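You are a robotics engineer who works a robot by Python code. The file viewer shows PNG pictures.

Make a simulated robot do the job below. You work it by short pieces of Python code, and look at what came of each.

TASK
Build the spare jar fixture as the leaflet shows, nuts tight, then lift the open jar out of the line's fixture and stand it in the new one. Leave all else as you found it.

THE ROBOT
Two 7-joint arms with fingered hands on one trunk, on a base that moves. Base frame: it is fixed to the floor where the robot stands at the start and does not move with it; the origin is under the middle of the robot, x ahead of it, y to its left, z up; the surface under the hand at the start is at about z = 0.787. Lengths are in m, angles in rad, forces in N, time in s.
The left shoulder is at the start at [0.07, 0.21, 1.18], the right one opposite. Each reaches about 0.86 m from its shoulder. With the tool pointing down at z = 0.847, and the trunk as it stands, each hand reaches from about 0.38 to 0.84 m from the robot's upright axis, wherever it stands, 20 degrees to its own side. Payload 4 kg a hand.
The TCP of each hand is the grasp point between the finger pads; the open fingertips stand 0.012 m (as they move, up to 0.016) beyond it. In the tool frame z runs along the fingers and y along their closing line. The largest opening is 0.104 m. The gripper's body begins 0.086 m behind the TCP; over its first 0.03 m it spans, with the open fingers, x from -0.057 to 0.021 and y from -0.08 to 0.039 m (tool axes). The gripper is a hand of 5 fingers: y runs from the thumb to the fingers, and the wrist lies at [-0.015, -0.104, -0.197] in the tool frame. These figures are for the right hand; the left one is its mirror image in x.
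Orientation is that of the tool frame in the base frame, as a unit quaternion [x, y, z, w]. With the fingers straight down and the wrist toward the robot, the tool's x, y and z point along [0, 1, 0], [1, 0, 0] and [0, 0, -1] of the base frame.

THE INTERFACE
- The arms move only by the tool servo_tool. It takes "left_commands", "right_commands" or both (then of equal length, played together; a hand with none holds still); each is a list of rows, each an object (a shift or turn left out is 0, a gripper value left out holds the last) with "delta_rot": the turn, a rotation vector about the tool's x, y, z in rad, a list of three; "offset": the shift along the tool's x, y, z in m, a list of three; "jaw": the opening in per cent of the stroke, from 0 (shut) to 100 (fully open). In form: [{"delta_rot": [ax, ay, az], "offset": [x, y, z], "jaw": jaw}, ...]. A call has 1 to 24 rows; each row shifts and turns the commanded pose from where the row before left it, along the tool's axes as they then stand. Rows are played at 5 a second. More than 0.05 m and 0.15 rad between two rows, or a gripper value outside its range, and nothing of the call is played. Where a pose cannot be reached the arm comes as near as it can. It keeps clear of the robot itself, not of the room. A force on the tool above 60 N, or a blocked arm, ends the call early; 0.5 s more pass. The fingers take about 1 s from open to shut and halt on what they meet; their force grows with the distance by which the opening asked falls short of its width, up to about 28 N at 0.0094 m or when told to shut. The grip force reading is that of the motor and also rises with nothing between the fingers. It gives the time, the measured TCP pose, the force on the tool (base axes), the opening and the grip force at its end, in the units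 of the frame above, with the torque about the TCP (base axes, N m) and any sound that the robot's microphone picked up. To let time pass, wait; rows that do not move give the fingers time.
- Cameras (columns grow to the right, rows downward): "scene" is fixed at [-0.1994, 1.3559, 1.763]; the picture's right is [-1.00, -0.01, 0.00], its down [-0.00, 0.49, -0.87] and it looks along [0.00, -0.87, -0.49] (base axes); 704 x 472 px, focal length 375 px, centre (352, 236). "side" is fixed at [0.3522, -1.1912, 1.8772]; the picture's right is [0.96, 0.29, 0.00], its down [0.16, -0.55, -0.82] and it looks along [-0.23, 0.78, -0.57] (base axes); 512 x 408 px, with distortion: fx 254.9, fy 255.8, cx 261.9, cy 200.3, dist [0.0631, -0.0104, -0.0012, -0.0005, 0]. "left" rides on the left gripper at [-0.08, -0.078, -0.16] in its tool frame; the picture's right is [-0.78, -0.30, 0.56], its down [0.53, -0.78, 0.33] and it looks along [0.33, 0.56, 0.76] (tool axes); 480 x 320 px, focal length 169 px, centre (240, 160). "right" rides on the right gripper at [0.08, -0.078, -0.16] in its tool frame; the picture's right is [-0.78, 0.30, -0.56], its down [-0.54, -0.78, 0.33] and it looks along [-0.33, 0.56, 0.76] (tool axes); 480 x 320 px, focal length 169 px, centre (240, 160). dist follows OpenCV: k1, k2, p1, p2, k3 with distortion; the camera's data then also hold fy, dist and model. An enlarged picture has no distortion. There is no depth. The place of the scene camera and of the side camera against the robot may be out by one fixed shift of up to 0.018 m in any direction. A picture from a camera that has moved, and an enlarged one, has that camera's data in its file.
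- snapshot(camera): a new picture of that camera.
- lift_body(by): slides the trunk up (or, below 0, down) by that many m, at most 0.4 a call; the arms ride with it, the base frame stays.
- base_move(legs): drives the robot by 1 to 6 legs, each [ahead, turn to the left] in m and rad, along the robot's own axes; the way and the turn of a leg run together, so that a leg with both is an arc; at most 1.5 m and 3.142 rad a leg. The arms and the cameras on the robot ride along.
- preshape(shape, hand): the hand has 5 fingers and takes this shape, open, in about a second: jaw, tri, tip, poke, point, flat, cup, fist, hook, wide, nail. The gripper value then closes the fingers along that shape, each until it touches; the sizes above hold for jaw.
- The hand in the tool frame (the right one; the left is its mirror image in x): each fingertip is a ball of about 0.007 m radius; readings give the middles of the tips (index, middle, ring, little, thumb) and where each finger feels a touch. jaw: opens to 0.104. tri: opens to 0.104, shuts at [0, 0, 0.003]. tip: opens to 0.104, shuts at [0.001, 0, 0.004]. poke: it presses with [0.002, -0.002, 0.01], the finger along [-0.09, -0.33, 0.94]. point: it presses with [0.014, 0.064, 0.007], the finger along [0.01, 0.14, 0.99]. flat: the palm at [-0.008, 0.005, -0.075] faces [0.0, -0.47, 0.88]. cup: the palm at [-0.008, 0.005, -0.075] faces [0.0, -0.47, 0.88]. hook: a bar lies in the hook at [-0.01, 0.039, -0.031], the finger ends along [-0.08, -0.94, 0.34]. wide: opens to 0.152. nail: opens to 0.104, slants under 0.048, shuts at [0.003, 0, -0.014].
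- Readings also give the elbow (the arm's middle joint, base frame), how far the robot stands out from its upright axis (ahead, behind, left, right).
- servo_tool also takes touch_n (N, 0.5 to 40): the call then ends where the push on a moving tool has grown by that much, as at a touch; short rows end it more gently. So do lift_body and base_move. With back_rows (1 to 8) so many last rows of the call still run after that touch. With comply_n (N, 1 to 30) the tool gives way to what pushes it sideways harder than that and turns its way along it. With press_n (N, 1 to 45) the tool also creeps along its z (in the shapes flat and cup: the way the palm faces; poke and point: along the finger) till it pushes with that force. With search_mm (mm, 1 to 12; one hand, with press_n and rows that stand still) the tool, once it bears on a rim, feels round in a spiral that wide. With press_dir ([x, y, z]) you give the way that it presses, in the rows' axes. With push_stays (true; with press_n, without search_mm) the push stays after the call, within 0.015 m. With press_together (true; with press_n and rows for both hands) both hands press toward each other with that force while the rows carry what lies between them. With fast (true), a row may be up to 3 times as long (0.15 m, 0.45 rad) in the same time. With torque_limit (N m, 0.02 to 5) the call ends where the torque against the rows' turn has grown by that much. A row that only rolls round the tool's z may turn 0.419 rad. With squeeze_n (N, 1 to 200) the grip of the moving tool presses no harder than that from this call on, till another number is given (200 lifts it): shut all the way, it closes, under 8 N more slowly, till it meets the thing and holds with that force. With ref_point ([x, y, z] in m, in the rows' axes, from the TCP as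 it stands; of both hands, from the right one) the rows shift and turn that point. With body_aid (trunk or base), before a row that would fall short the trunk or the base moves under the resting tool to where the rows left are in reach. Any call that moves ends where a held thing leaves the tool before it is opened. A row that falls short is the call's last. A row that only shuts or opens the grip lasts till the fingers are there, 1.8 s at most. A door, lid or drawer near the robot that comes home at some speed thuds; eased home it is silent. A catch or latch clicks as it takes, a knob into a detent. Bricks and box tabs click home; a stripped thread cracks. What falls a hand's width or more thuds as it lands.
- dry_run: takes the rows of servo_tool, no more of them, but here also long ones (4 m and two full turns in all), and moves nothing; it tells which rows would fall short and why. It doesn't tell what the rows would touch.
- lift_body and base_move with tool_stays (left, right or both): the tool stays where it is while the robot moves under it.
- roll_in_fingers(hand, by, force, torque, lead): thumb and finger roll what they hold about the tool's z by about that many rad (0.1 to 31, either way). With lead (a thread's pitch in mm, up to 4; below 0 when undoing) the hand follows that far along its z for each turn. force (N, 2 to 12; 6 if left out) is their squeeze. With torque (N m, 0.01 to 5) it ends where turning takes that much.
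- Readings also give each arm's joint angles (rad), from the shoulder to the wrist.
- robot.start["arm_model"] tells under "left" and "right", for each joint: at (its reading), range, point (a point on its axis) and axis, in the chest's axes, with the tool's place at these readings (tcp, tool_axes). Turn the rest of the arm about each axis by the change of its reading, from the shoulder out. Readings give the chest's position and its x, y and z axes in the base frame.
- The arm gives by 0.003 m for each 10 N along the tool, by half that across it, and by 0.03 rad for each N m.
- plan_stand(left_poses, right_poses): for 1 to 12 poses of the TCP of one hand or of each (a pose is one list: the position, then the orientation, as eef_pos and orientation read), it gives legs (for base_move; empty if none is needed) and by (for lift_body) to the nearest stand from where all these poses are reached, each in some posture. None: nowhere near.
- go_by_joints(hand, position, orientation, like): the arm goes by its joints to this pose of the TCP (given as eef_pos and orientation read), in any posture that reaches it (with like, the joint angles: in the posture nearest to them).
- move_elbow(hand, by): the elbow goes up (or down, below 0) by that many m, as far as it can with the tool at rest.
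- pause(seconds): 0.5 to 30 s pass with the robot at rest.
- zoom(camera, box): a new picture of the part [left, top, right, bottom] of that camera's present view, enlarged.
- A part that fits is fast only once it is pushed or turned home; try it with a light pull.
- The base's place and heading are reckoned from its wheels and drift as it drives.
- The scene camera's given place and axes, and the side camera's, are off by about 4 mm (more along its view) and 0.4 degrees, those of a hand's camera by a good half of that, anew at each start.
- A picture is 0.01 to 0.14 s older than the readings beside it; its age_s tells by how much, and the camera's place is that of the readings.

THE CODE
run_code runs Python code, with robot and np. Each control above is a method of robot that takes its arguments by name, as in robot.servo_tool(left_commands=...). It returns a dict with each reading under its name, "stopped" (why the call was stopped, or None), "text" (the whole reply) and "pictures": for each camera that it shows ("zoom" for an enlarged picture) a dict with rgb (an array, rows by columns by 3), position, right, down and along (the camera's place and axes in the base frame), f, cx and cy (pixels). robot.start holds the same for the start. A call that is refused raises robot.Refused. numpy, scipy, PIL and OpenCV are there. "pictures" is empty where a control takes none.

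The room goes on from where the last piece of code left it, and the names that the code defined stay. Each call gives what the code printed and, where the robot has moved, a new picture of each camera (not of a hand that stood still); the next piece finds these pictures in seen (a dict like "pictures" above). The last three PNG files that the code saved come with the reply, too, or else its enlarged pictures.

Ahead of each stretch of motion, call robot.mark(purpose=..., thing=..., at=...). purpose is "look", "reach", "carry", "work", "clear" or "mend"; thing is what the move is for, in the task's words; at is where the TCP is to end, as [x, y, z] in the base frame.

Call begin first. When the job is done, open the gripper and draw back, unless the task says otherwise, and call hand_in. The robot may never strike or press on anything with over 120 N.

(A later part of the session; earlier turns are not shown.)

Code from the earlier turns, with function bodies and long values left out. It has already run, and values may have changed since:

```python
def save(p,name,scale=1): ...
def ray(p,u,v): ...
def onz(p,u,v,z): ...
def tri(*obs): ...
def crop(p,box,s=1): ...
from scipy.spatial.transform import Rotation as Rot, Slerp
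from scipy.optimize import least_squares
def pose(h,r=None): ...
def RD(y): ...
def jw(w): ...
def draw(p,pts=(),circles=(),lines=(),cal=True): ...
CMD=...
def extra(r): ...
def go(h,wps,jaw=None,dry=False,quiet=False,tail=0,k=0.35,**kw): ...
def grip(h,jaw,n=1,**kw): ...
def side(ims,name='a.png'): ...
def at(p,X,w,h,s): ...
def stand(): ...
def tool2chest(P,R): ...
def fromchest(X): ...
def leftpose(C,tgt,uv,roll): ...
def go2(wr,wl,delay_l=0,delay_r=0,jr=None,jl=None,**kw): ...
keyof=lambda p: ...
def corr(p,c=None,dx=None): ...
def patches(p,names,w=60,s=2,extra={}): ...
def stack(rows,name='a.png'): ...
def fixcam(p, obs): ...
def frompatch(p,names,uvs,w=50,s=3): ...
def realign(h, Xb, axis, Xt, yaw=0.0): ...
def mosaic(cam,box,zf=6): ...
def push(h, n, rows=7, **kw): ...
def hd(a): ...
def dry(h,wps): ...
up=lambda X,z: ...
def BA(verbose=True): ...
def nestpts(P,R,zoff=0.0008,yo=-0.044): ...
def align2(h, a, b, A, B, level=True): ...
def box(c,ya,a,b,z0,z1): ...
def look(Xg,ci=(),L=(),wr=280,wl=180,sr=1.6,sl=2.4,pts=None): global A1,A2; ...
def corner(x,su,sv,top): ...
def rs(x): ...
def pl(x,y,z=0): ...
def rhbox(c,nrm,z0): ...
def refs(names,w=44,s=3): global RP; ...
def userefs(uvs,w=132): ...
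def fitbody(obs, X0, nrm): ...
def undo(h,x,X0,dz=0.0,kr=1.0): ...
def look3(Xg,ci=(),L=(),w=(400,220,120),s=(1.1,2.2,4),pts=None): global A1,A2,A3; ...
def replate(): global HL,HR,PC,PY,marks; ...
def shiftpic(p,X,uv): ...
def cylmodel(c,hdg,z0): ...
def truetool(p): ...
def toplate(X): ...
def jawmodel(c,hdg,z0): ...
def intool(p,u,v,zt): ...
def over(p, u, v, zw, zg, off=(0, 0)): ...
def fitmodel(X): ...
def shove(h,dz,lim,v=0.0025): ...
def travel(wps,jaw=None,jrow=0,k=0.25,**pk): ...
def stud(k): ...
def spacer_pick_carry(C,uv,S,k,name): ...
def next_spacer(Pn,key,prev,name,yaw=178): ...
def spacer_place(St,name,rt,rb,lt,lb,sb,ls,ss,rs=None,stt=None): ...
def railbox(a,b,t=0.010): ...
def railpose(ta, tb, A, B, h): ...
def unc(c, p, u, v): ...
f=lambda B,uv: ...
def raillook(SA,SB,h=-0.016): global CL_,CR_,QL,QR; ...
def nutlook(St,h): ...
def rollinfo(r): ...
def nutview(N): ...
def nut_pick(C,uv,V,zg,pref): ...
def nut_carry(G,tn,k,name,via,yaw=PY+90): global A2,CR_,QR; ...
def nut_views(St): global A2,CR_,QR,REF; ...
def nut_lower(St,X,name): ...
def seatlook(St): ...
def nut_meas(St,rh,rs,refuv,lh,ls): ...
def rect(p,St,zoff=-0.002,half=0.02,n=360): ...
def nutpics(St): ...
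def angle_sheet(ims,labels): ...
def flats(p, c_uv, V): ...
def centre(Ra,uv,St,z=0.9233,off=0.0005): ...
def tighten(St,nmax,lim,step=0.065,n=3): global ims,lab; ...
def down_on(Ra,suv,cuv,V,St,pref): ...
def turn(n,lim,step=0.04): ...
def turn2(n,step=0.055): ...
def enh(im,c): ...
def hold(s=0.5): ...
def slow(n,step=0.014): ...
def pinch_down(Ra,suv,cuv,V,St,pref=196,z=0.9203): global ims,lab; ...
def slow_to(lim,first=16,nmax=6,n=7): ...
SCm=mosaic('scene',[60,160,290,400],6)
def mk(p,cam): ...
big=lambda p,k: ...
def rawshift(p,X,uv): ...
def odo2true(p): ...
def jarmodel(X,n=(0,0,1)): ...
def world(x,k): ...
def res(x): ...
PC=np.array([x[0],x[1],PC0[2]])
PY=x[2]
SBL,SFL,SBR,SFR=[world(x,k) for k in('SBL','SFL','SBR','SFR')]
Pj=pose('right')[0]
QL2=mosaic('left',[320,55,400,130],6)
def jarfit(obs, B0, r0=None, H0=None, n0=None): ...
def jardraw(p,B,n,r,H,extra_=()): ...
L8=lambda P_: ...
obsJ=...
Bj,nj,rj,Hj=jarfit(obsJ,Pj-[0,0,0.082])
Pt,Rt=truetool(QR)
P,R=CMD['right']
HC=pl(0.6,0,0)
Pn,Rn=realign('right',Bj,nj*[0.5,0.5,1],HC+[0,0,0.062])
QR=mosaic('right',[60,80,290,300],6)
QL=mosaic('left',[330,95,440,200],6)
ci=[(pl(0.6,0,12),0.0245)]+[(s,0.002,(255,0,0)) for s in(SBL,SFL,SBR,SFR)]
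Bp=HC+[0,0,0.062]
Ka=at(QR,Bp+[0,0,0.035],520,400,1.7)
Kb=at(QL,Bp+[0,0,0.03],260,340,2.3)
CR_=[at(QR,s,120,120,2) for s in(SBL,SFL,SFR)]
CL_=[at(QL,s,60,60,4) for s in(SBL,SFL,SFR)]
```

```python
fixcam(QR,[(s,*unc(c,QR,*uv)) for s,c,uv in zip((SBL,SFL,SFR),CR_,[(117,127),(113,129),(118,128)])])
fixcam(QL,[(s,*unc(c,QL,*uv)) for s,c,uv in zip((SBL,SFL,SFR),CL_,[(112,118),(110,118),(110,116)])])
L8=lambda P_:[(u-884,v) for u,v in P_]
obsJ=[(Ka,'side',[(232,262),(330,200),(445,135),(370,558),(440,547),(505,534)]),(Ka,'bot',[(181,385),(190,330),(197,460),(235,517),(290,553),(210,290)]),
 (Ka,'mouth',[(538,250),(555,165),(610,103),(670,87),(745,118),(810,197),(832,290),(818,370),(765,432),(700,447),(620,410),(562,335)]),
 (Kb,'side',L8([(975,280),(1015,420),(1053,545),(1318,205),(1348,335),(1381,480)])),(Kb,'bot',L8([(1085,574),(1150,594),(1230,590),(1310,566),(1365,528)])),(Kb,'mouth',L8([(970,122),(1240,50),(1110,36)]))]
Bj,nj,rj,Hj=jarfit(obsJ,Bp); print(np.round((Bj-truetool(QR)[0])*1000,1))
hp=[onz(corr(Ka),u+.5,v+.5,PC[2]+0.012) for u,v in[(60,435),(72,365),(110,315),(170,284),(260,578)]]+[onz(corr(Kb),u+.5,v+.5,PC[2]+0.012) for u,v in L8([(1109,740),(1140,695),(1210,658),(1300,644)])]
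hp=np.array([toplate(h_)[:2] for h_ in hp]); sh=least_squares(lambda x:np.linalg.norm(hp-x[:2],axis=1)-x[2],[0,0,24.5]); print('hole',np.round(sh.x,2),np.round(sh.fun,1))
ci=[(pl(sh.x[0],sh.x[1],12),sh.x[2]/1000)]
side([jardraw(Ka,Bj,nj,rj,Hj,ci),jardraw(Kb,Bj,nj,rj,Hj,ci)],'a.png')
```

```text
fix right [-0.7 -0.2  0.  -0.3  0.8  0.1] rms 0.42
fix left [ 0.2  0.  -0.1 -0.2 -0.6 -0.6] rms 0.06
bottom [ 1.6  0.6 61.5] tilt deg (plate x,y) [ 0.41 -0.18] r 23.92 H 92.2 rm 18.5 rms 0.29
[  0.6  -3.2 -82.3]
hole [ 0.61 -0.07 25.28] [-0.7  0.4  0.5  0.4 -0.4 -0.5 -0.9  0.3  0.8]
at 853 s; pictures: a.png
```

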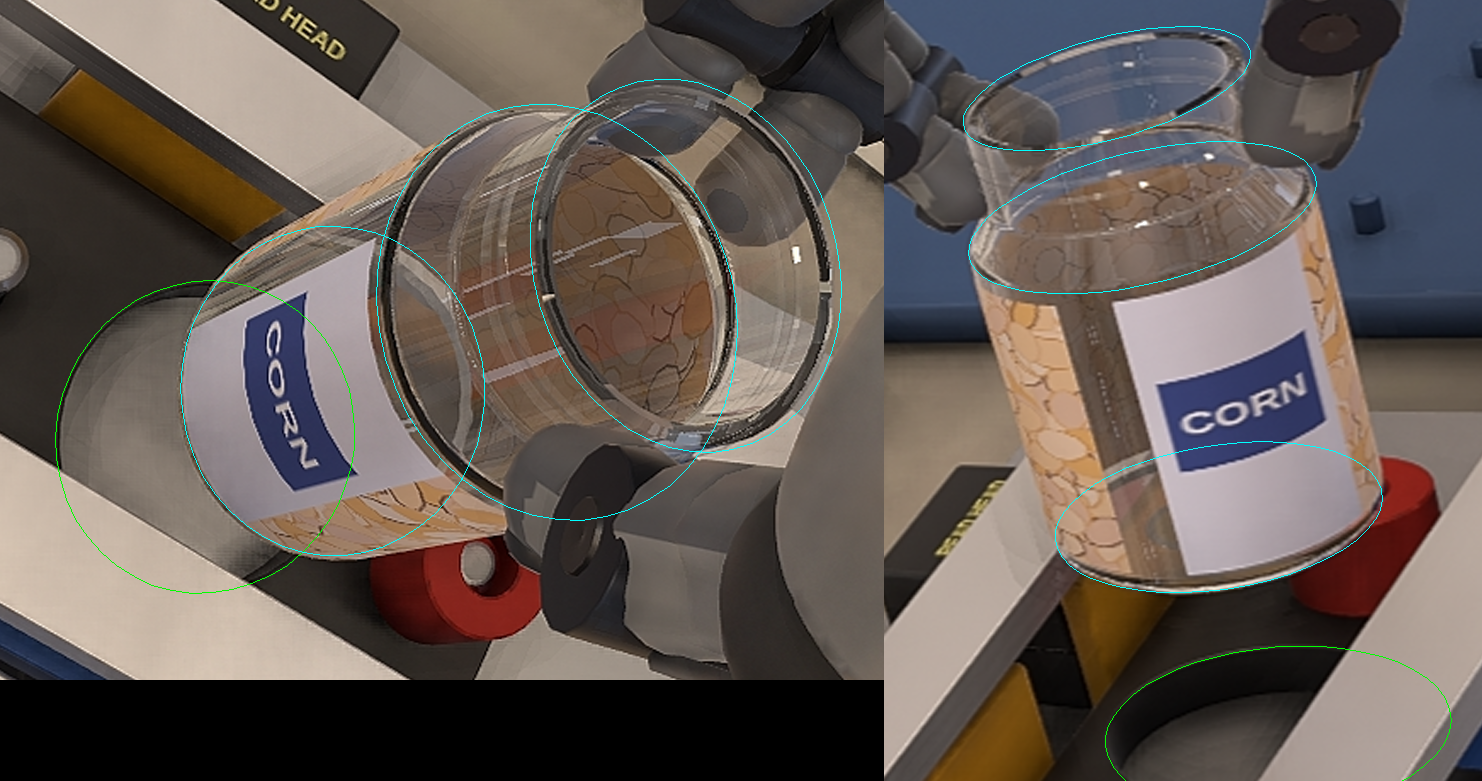

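```python
HC=pl(0.6,-0.1,0)
Pn,Rn=realign('right',Bj,nj*[0.5,0.5,1],up(HC,Bj[2]-0.002)); hb_=Bj[2]-0.002-PC[2]
robot.mark(purpose='carry',thing='open jar',at=(Pn-[0,0,hb_]).tolist())
z_start=pose('right')[0][2]
r=go('right',[(Pn,Rn),(Pn-[0,0,hb_+0.002],None)],vmax=0.005,touch_n=3.0,blend=0,k=0)
zb=Bj[2]-(z_start-pose('right')[0][2])-PC[2]; print('bottom over plate',zb)
def jarlook(zb):
    global QR,QL,Ka,Kb
    QR=mosaic('right',[60,80,290,300],6); QL=mosaic('left',[330,95,440,200],6); Bp=HC+[0,0,zb]; ci=[(pl(0.6,0,12),0.025)]
    Ka=at(QR,Bp+[0,0,0.035],520,400,1.7); Kb=at(QL,Bp+[0,0,0.04],280,340,2.3)
    side([jardraw(Ka,Bp,np.array([0,0,1.]),rj,Hj,ci),jardraw(Kb,Bp,np.array([0,0,1.]),rj,Hj,ci)],'a.png')
jarlook(0.0)
```

```text
t=856.1 right P=[-1.1192  0.0015  0.9407] yaw=189.66 tilt=0.32 F=[-0.3, 0.3, 0.1] M=[0.03, 0.0, 0.0] w=0.0275 g=14.2 stop=stopped in row 15 (right hand): the force on the tool changed by as much as was asked; the commanded pose now lies on the row's line, as far along as the tool got
   err mm [0.8 2.1 4.6] rot [-0.02  0.07 -0.2 ] ['right_touch: [[0.0081, 0.0178, 0.0034], [-0.0059, 0.0173, 0.0058], -, -, [0.002, -0.0174, 0.0025]]', "stopped in row 15 (right hand): the force on the tool changed by as much as was asked; the commanded pose now lies on the row's line, as far along as the tool got"]
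bottom over plate 0.0009240904414671292
at 856 s; pictures: scene, right, side, a.png
```

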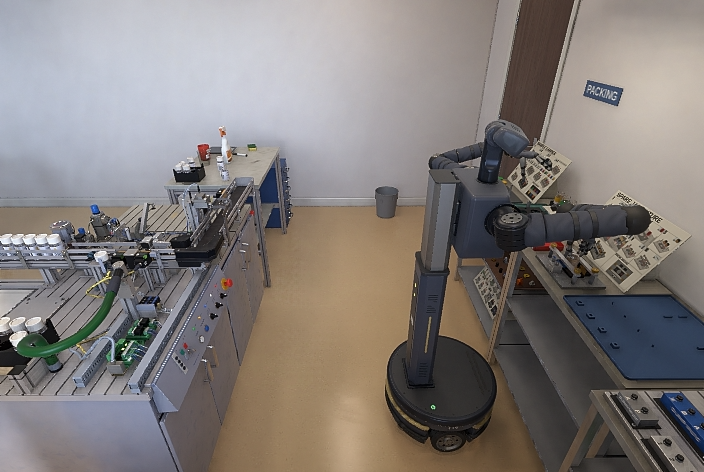

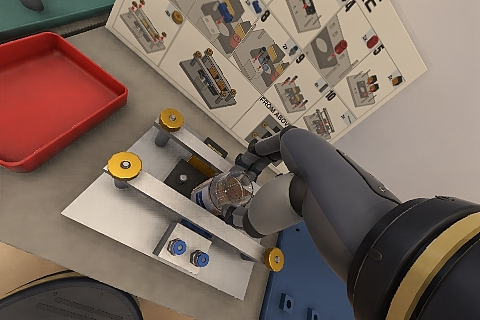

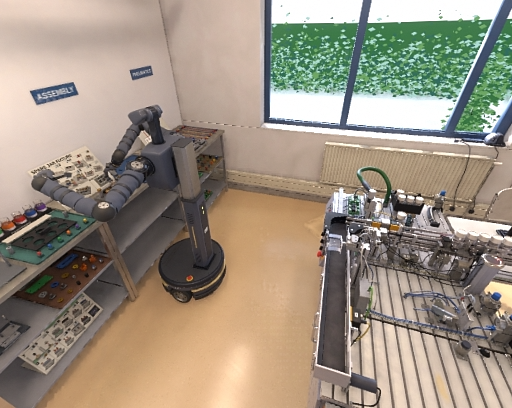

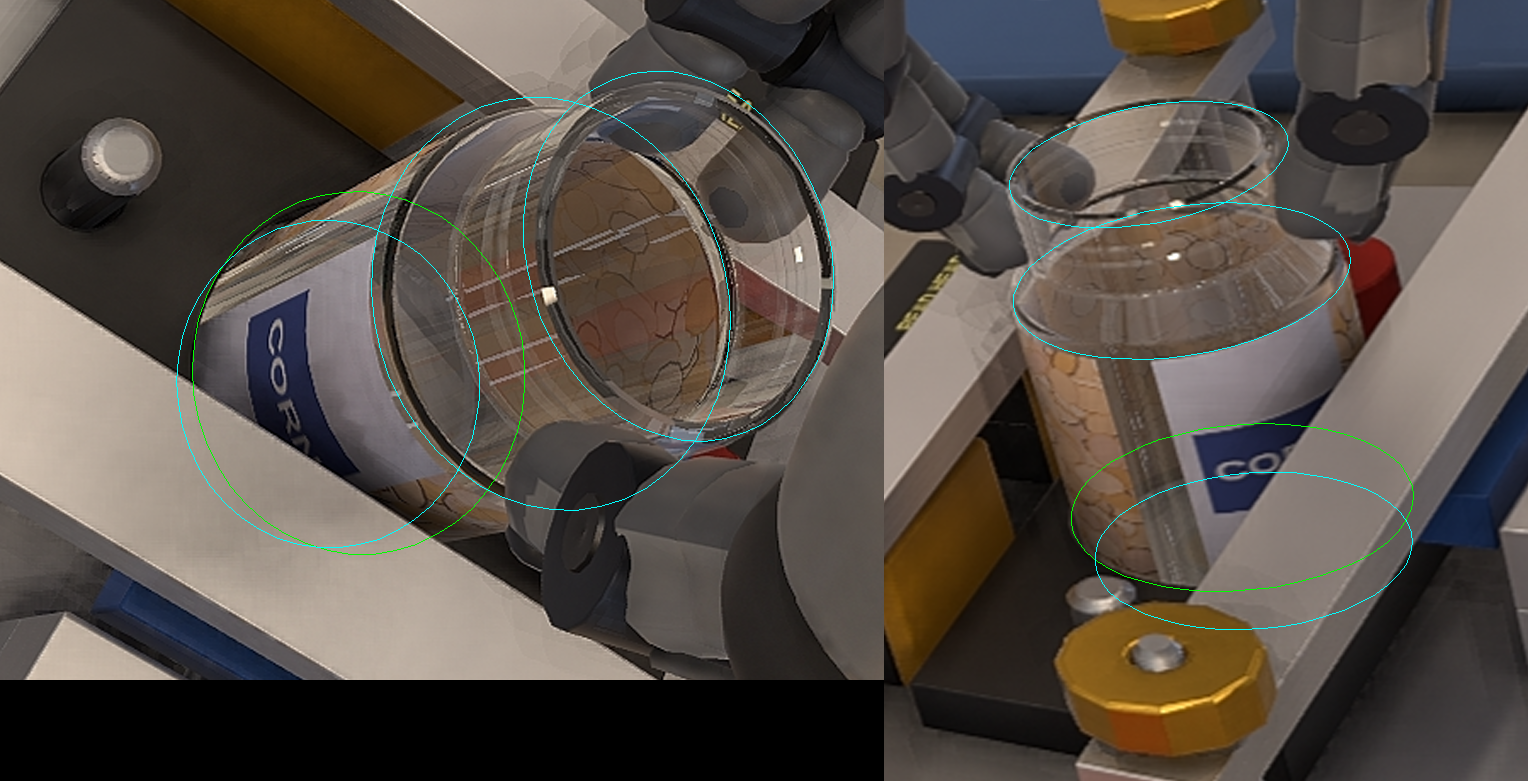

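```python
P=up(Pn,pose('right')[0][2]); CMD['right']=(P,Rn)
Wb=np.array([-1.07,0.10,1.10])
robot.mark(purpose='clear',thing='open jar',at=Wb.tolist())
r=grip('right',jw(0.066))
r=go('right',[(up(P,1.03),None),(Wb,RD(184))],vmax=0.028,blend=0.02,k=1.0)
r=grip('right',100) if False else r
QR=mosaic('right',[40,100,260,290],6); save(crop(QR,[0,0,1320,1140],0.85),'a.png')
QL=mosaic('left',[330,95,450,225],6); save(crop(QL,[0,0,720,780],1.3),'b.png')
SCf=mosaic('scene',[520,215,640,300],6); save(crop(SCf,[0,0,720,510],1.6),'c.png')
```

```text
t=857.8 right P=[-1.1193  0.0015  0.9405] yaw=189.66 tilt=0.32 F=[0.4, 0.1, 0.4] M=[0.01, 0.0, -0.01] w=0.0678 g=0.0 stop=None
    [0.0082, 0.0399, 0.0047] [0.0004, -0.0406, 0.0035] ['left_mean force: [0.14, 0.04, 0.06]', 'right_mean force: [0.24, -0.02, 0.29]']
t=860.3 right P=[-1.0672  0.1033  1.0982] yaw=183.89 tilt=0.11 F=[0.6, -0.7, -0.9] M=[-0.01, 0.0, -0.01] w=0.0679 g=0.1 stop=None
   err mm [ 2.8  3.3 -1.8] rot [-0.08 -0.08 -0.11] []
at 860 s; pictures: scene, right, side, a.png, b.png, c.png
```

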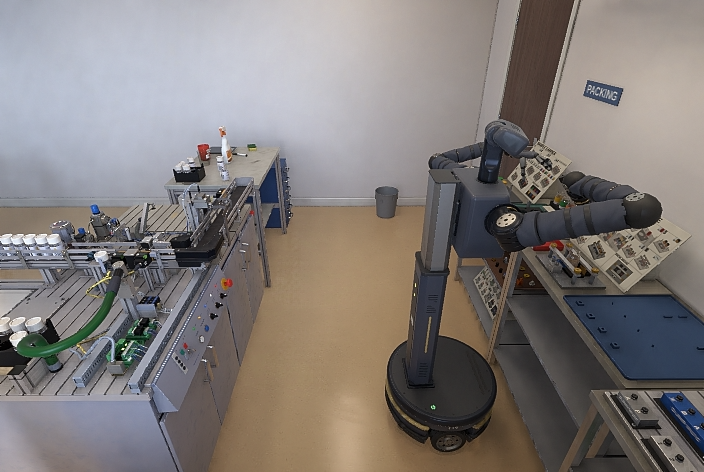

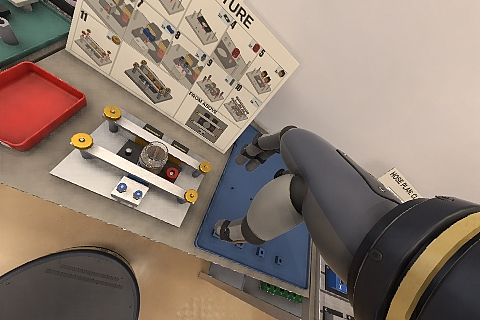

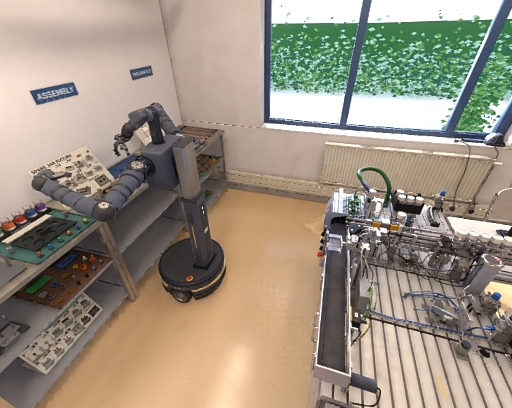

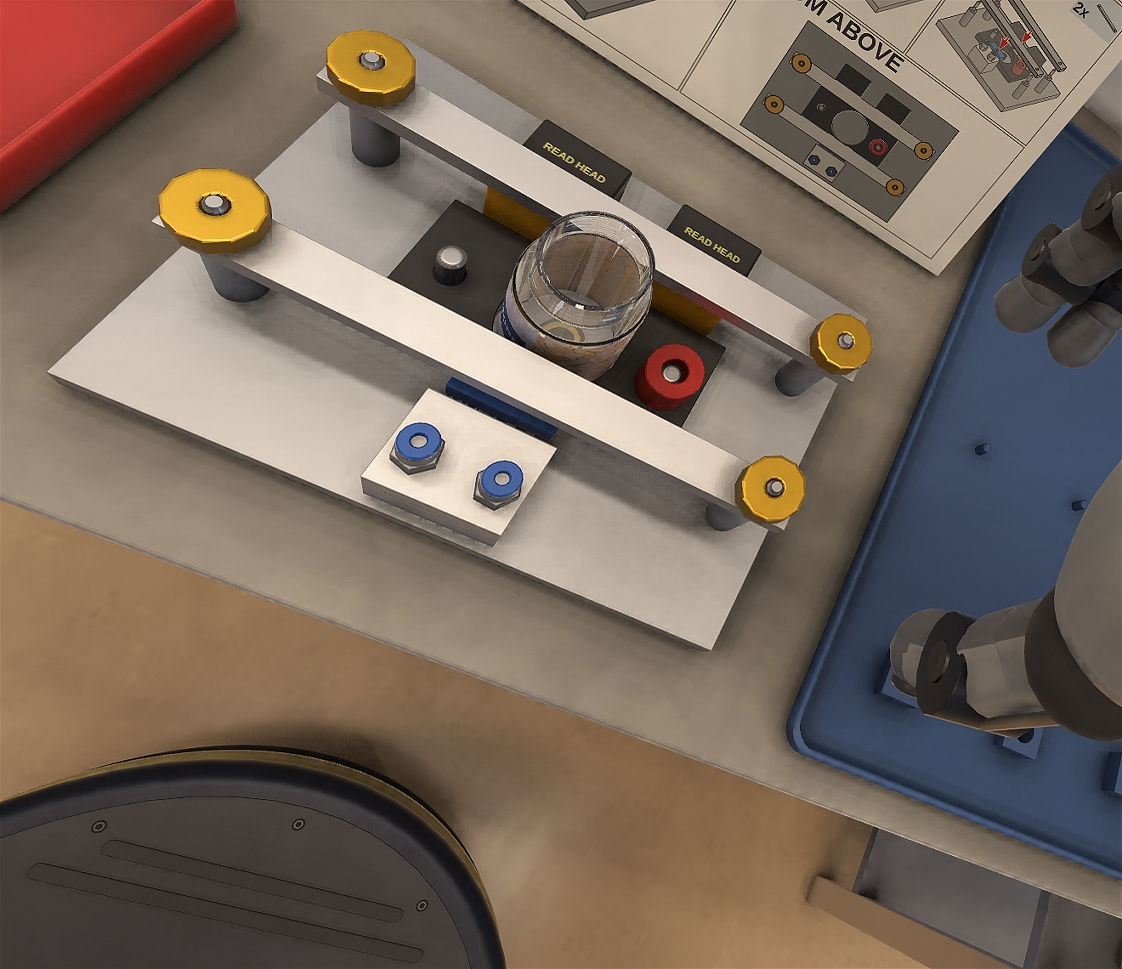

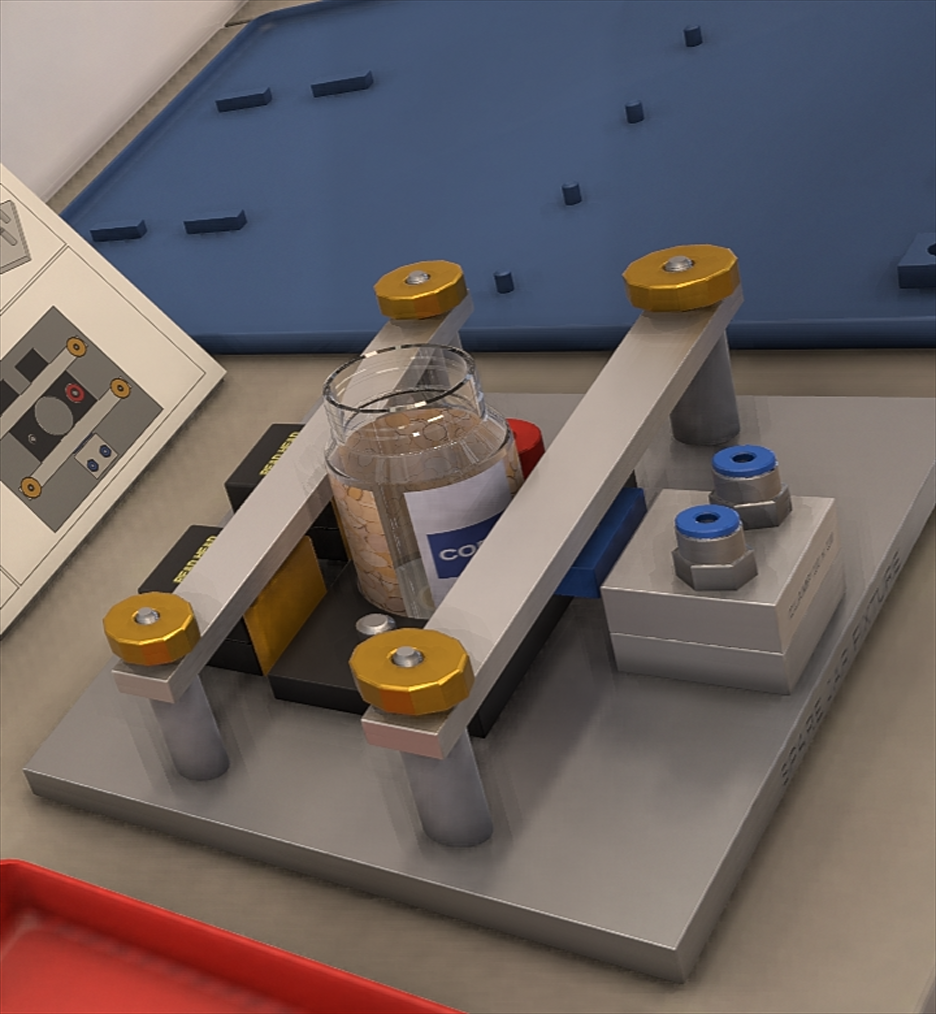

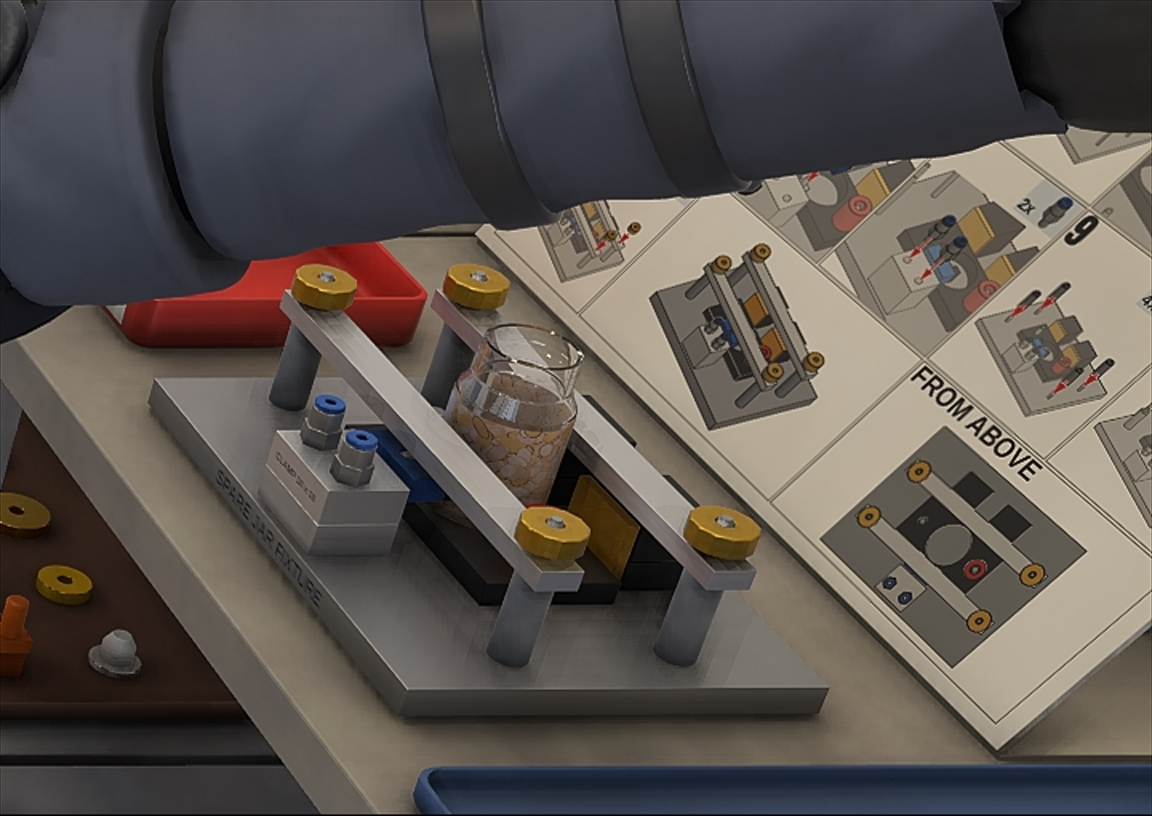

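```python
Xm2,e=tri(f(crop(QR,[0,0,1320,1140],0.85),(597,260)),f(crop(QL,[0,0,720,780],1.3),(401,378))); print('mouth',toplate(Xm2),np.round(e,4))
SCn=mosaic('scene',[60,160,290,400],6)
side([crop(SCm,[100,150,1100,1300],0.75),crop(SCn,[100,150,1100,1300],0.75)])
```

```text
mouth [ 0.9 -1.3 91.4] [0.0002 0.0002]
at 860 s; pictures: a.png
```

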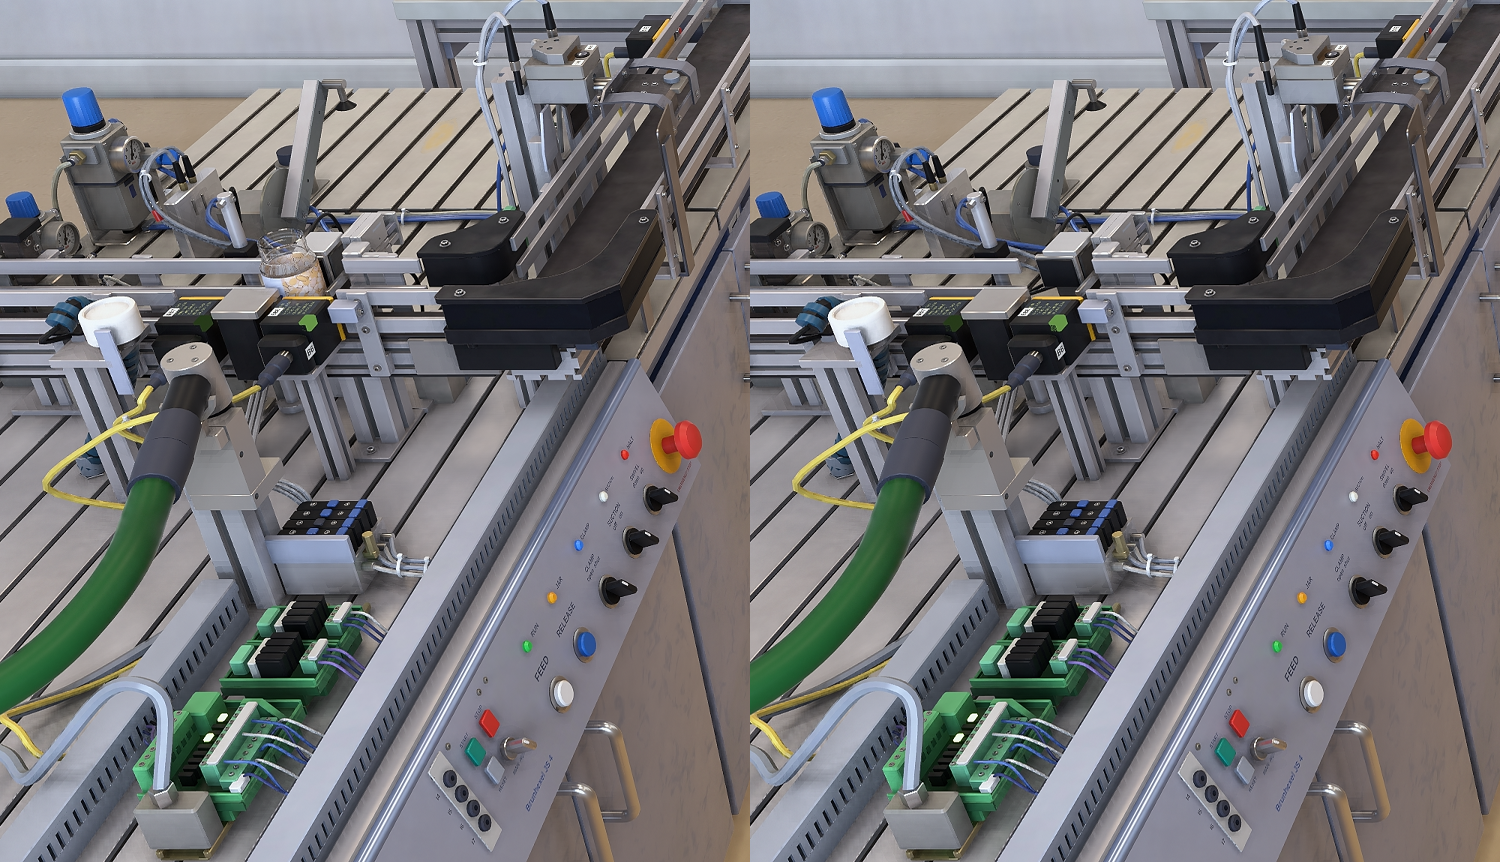

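Request:
hand_in()

```text
Handed in.
```

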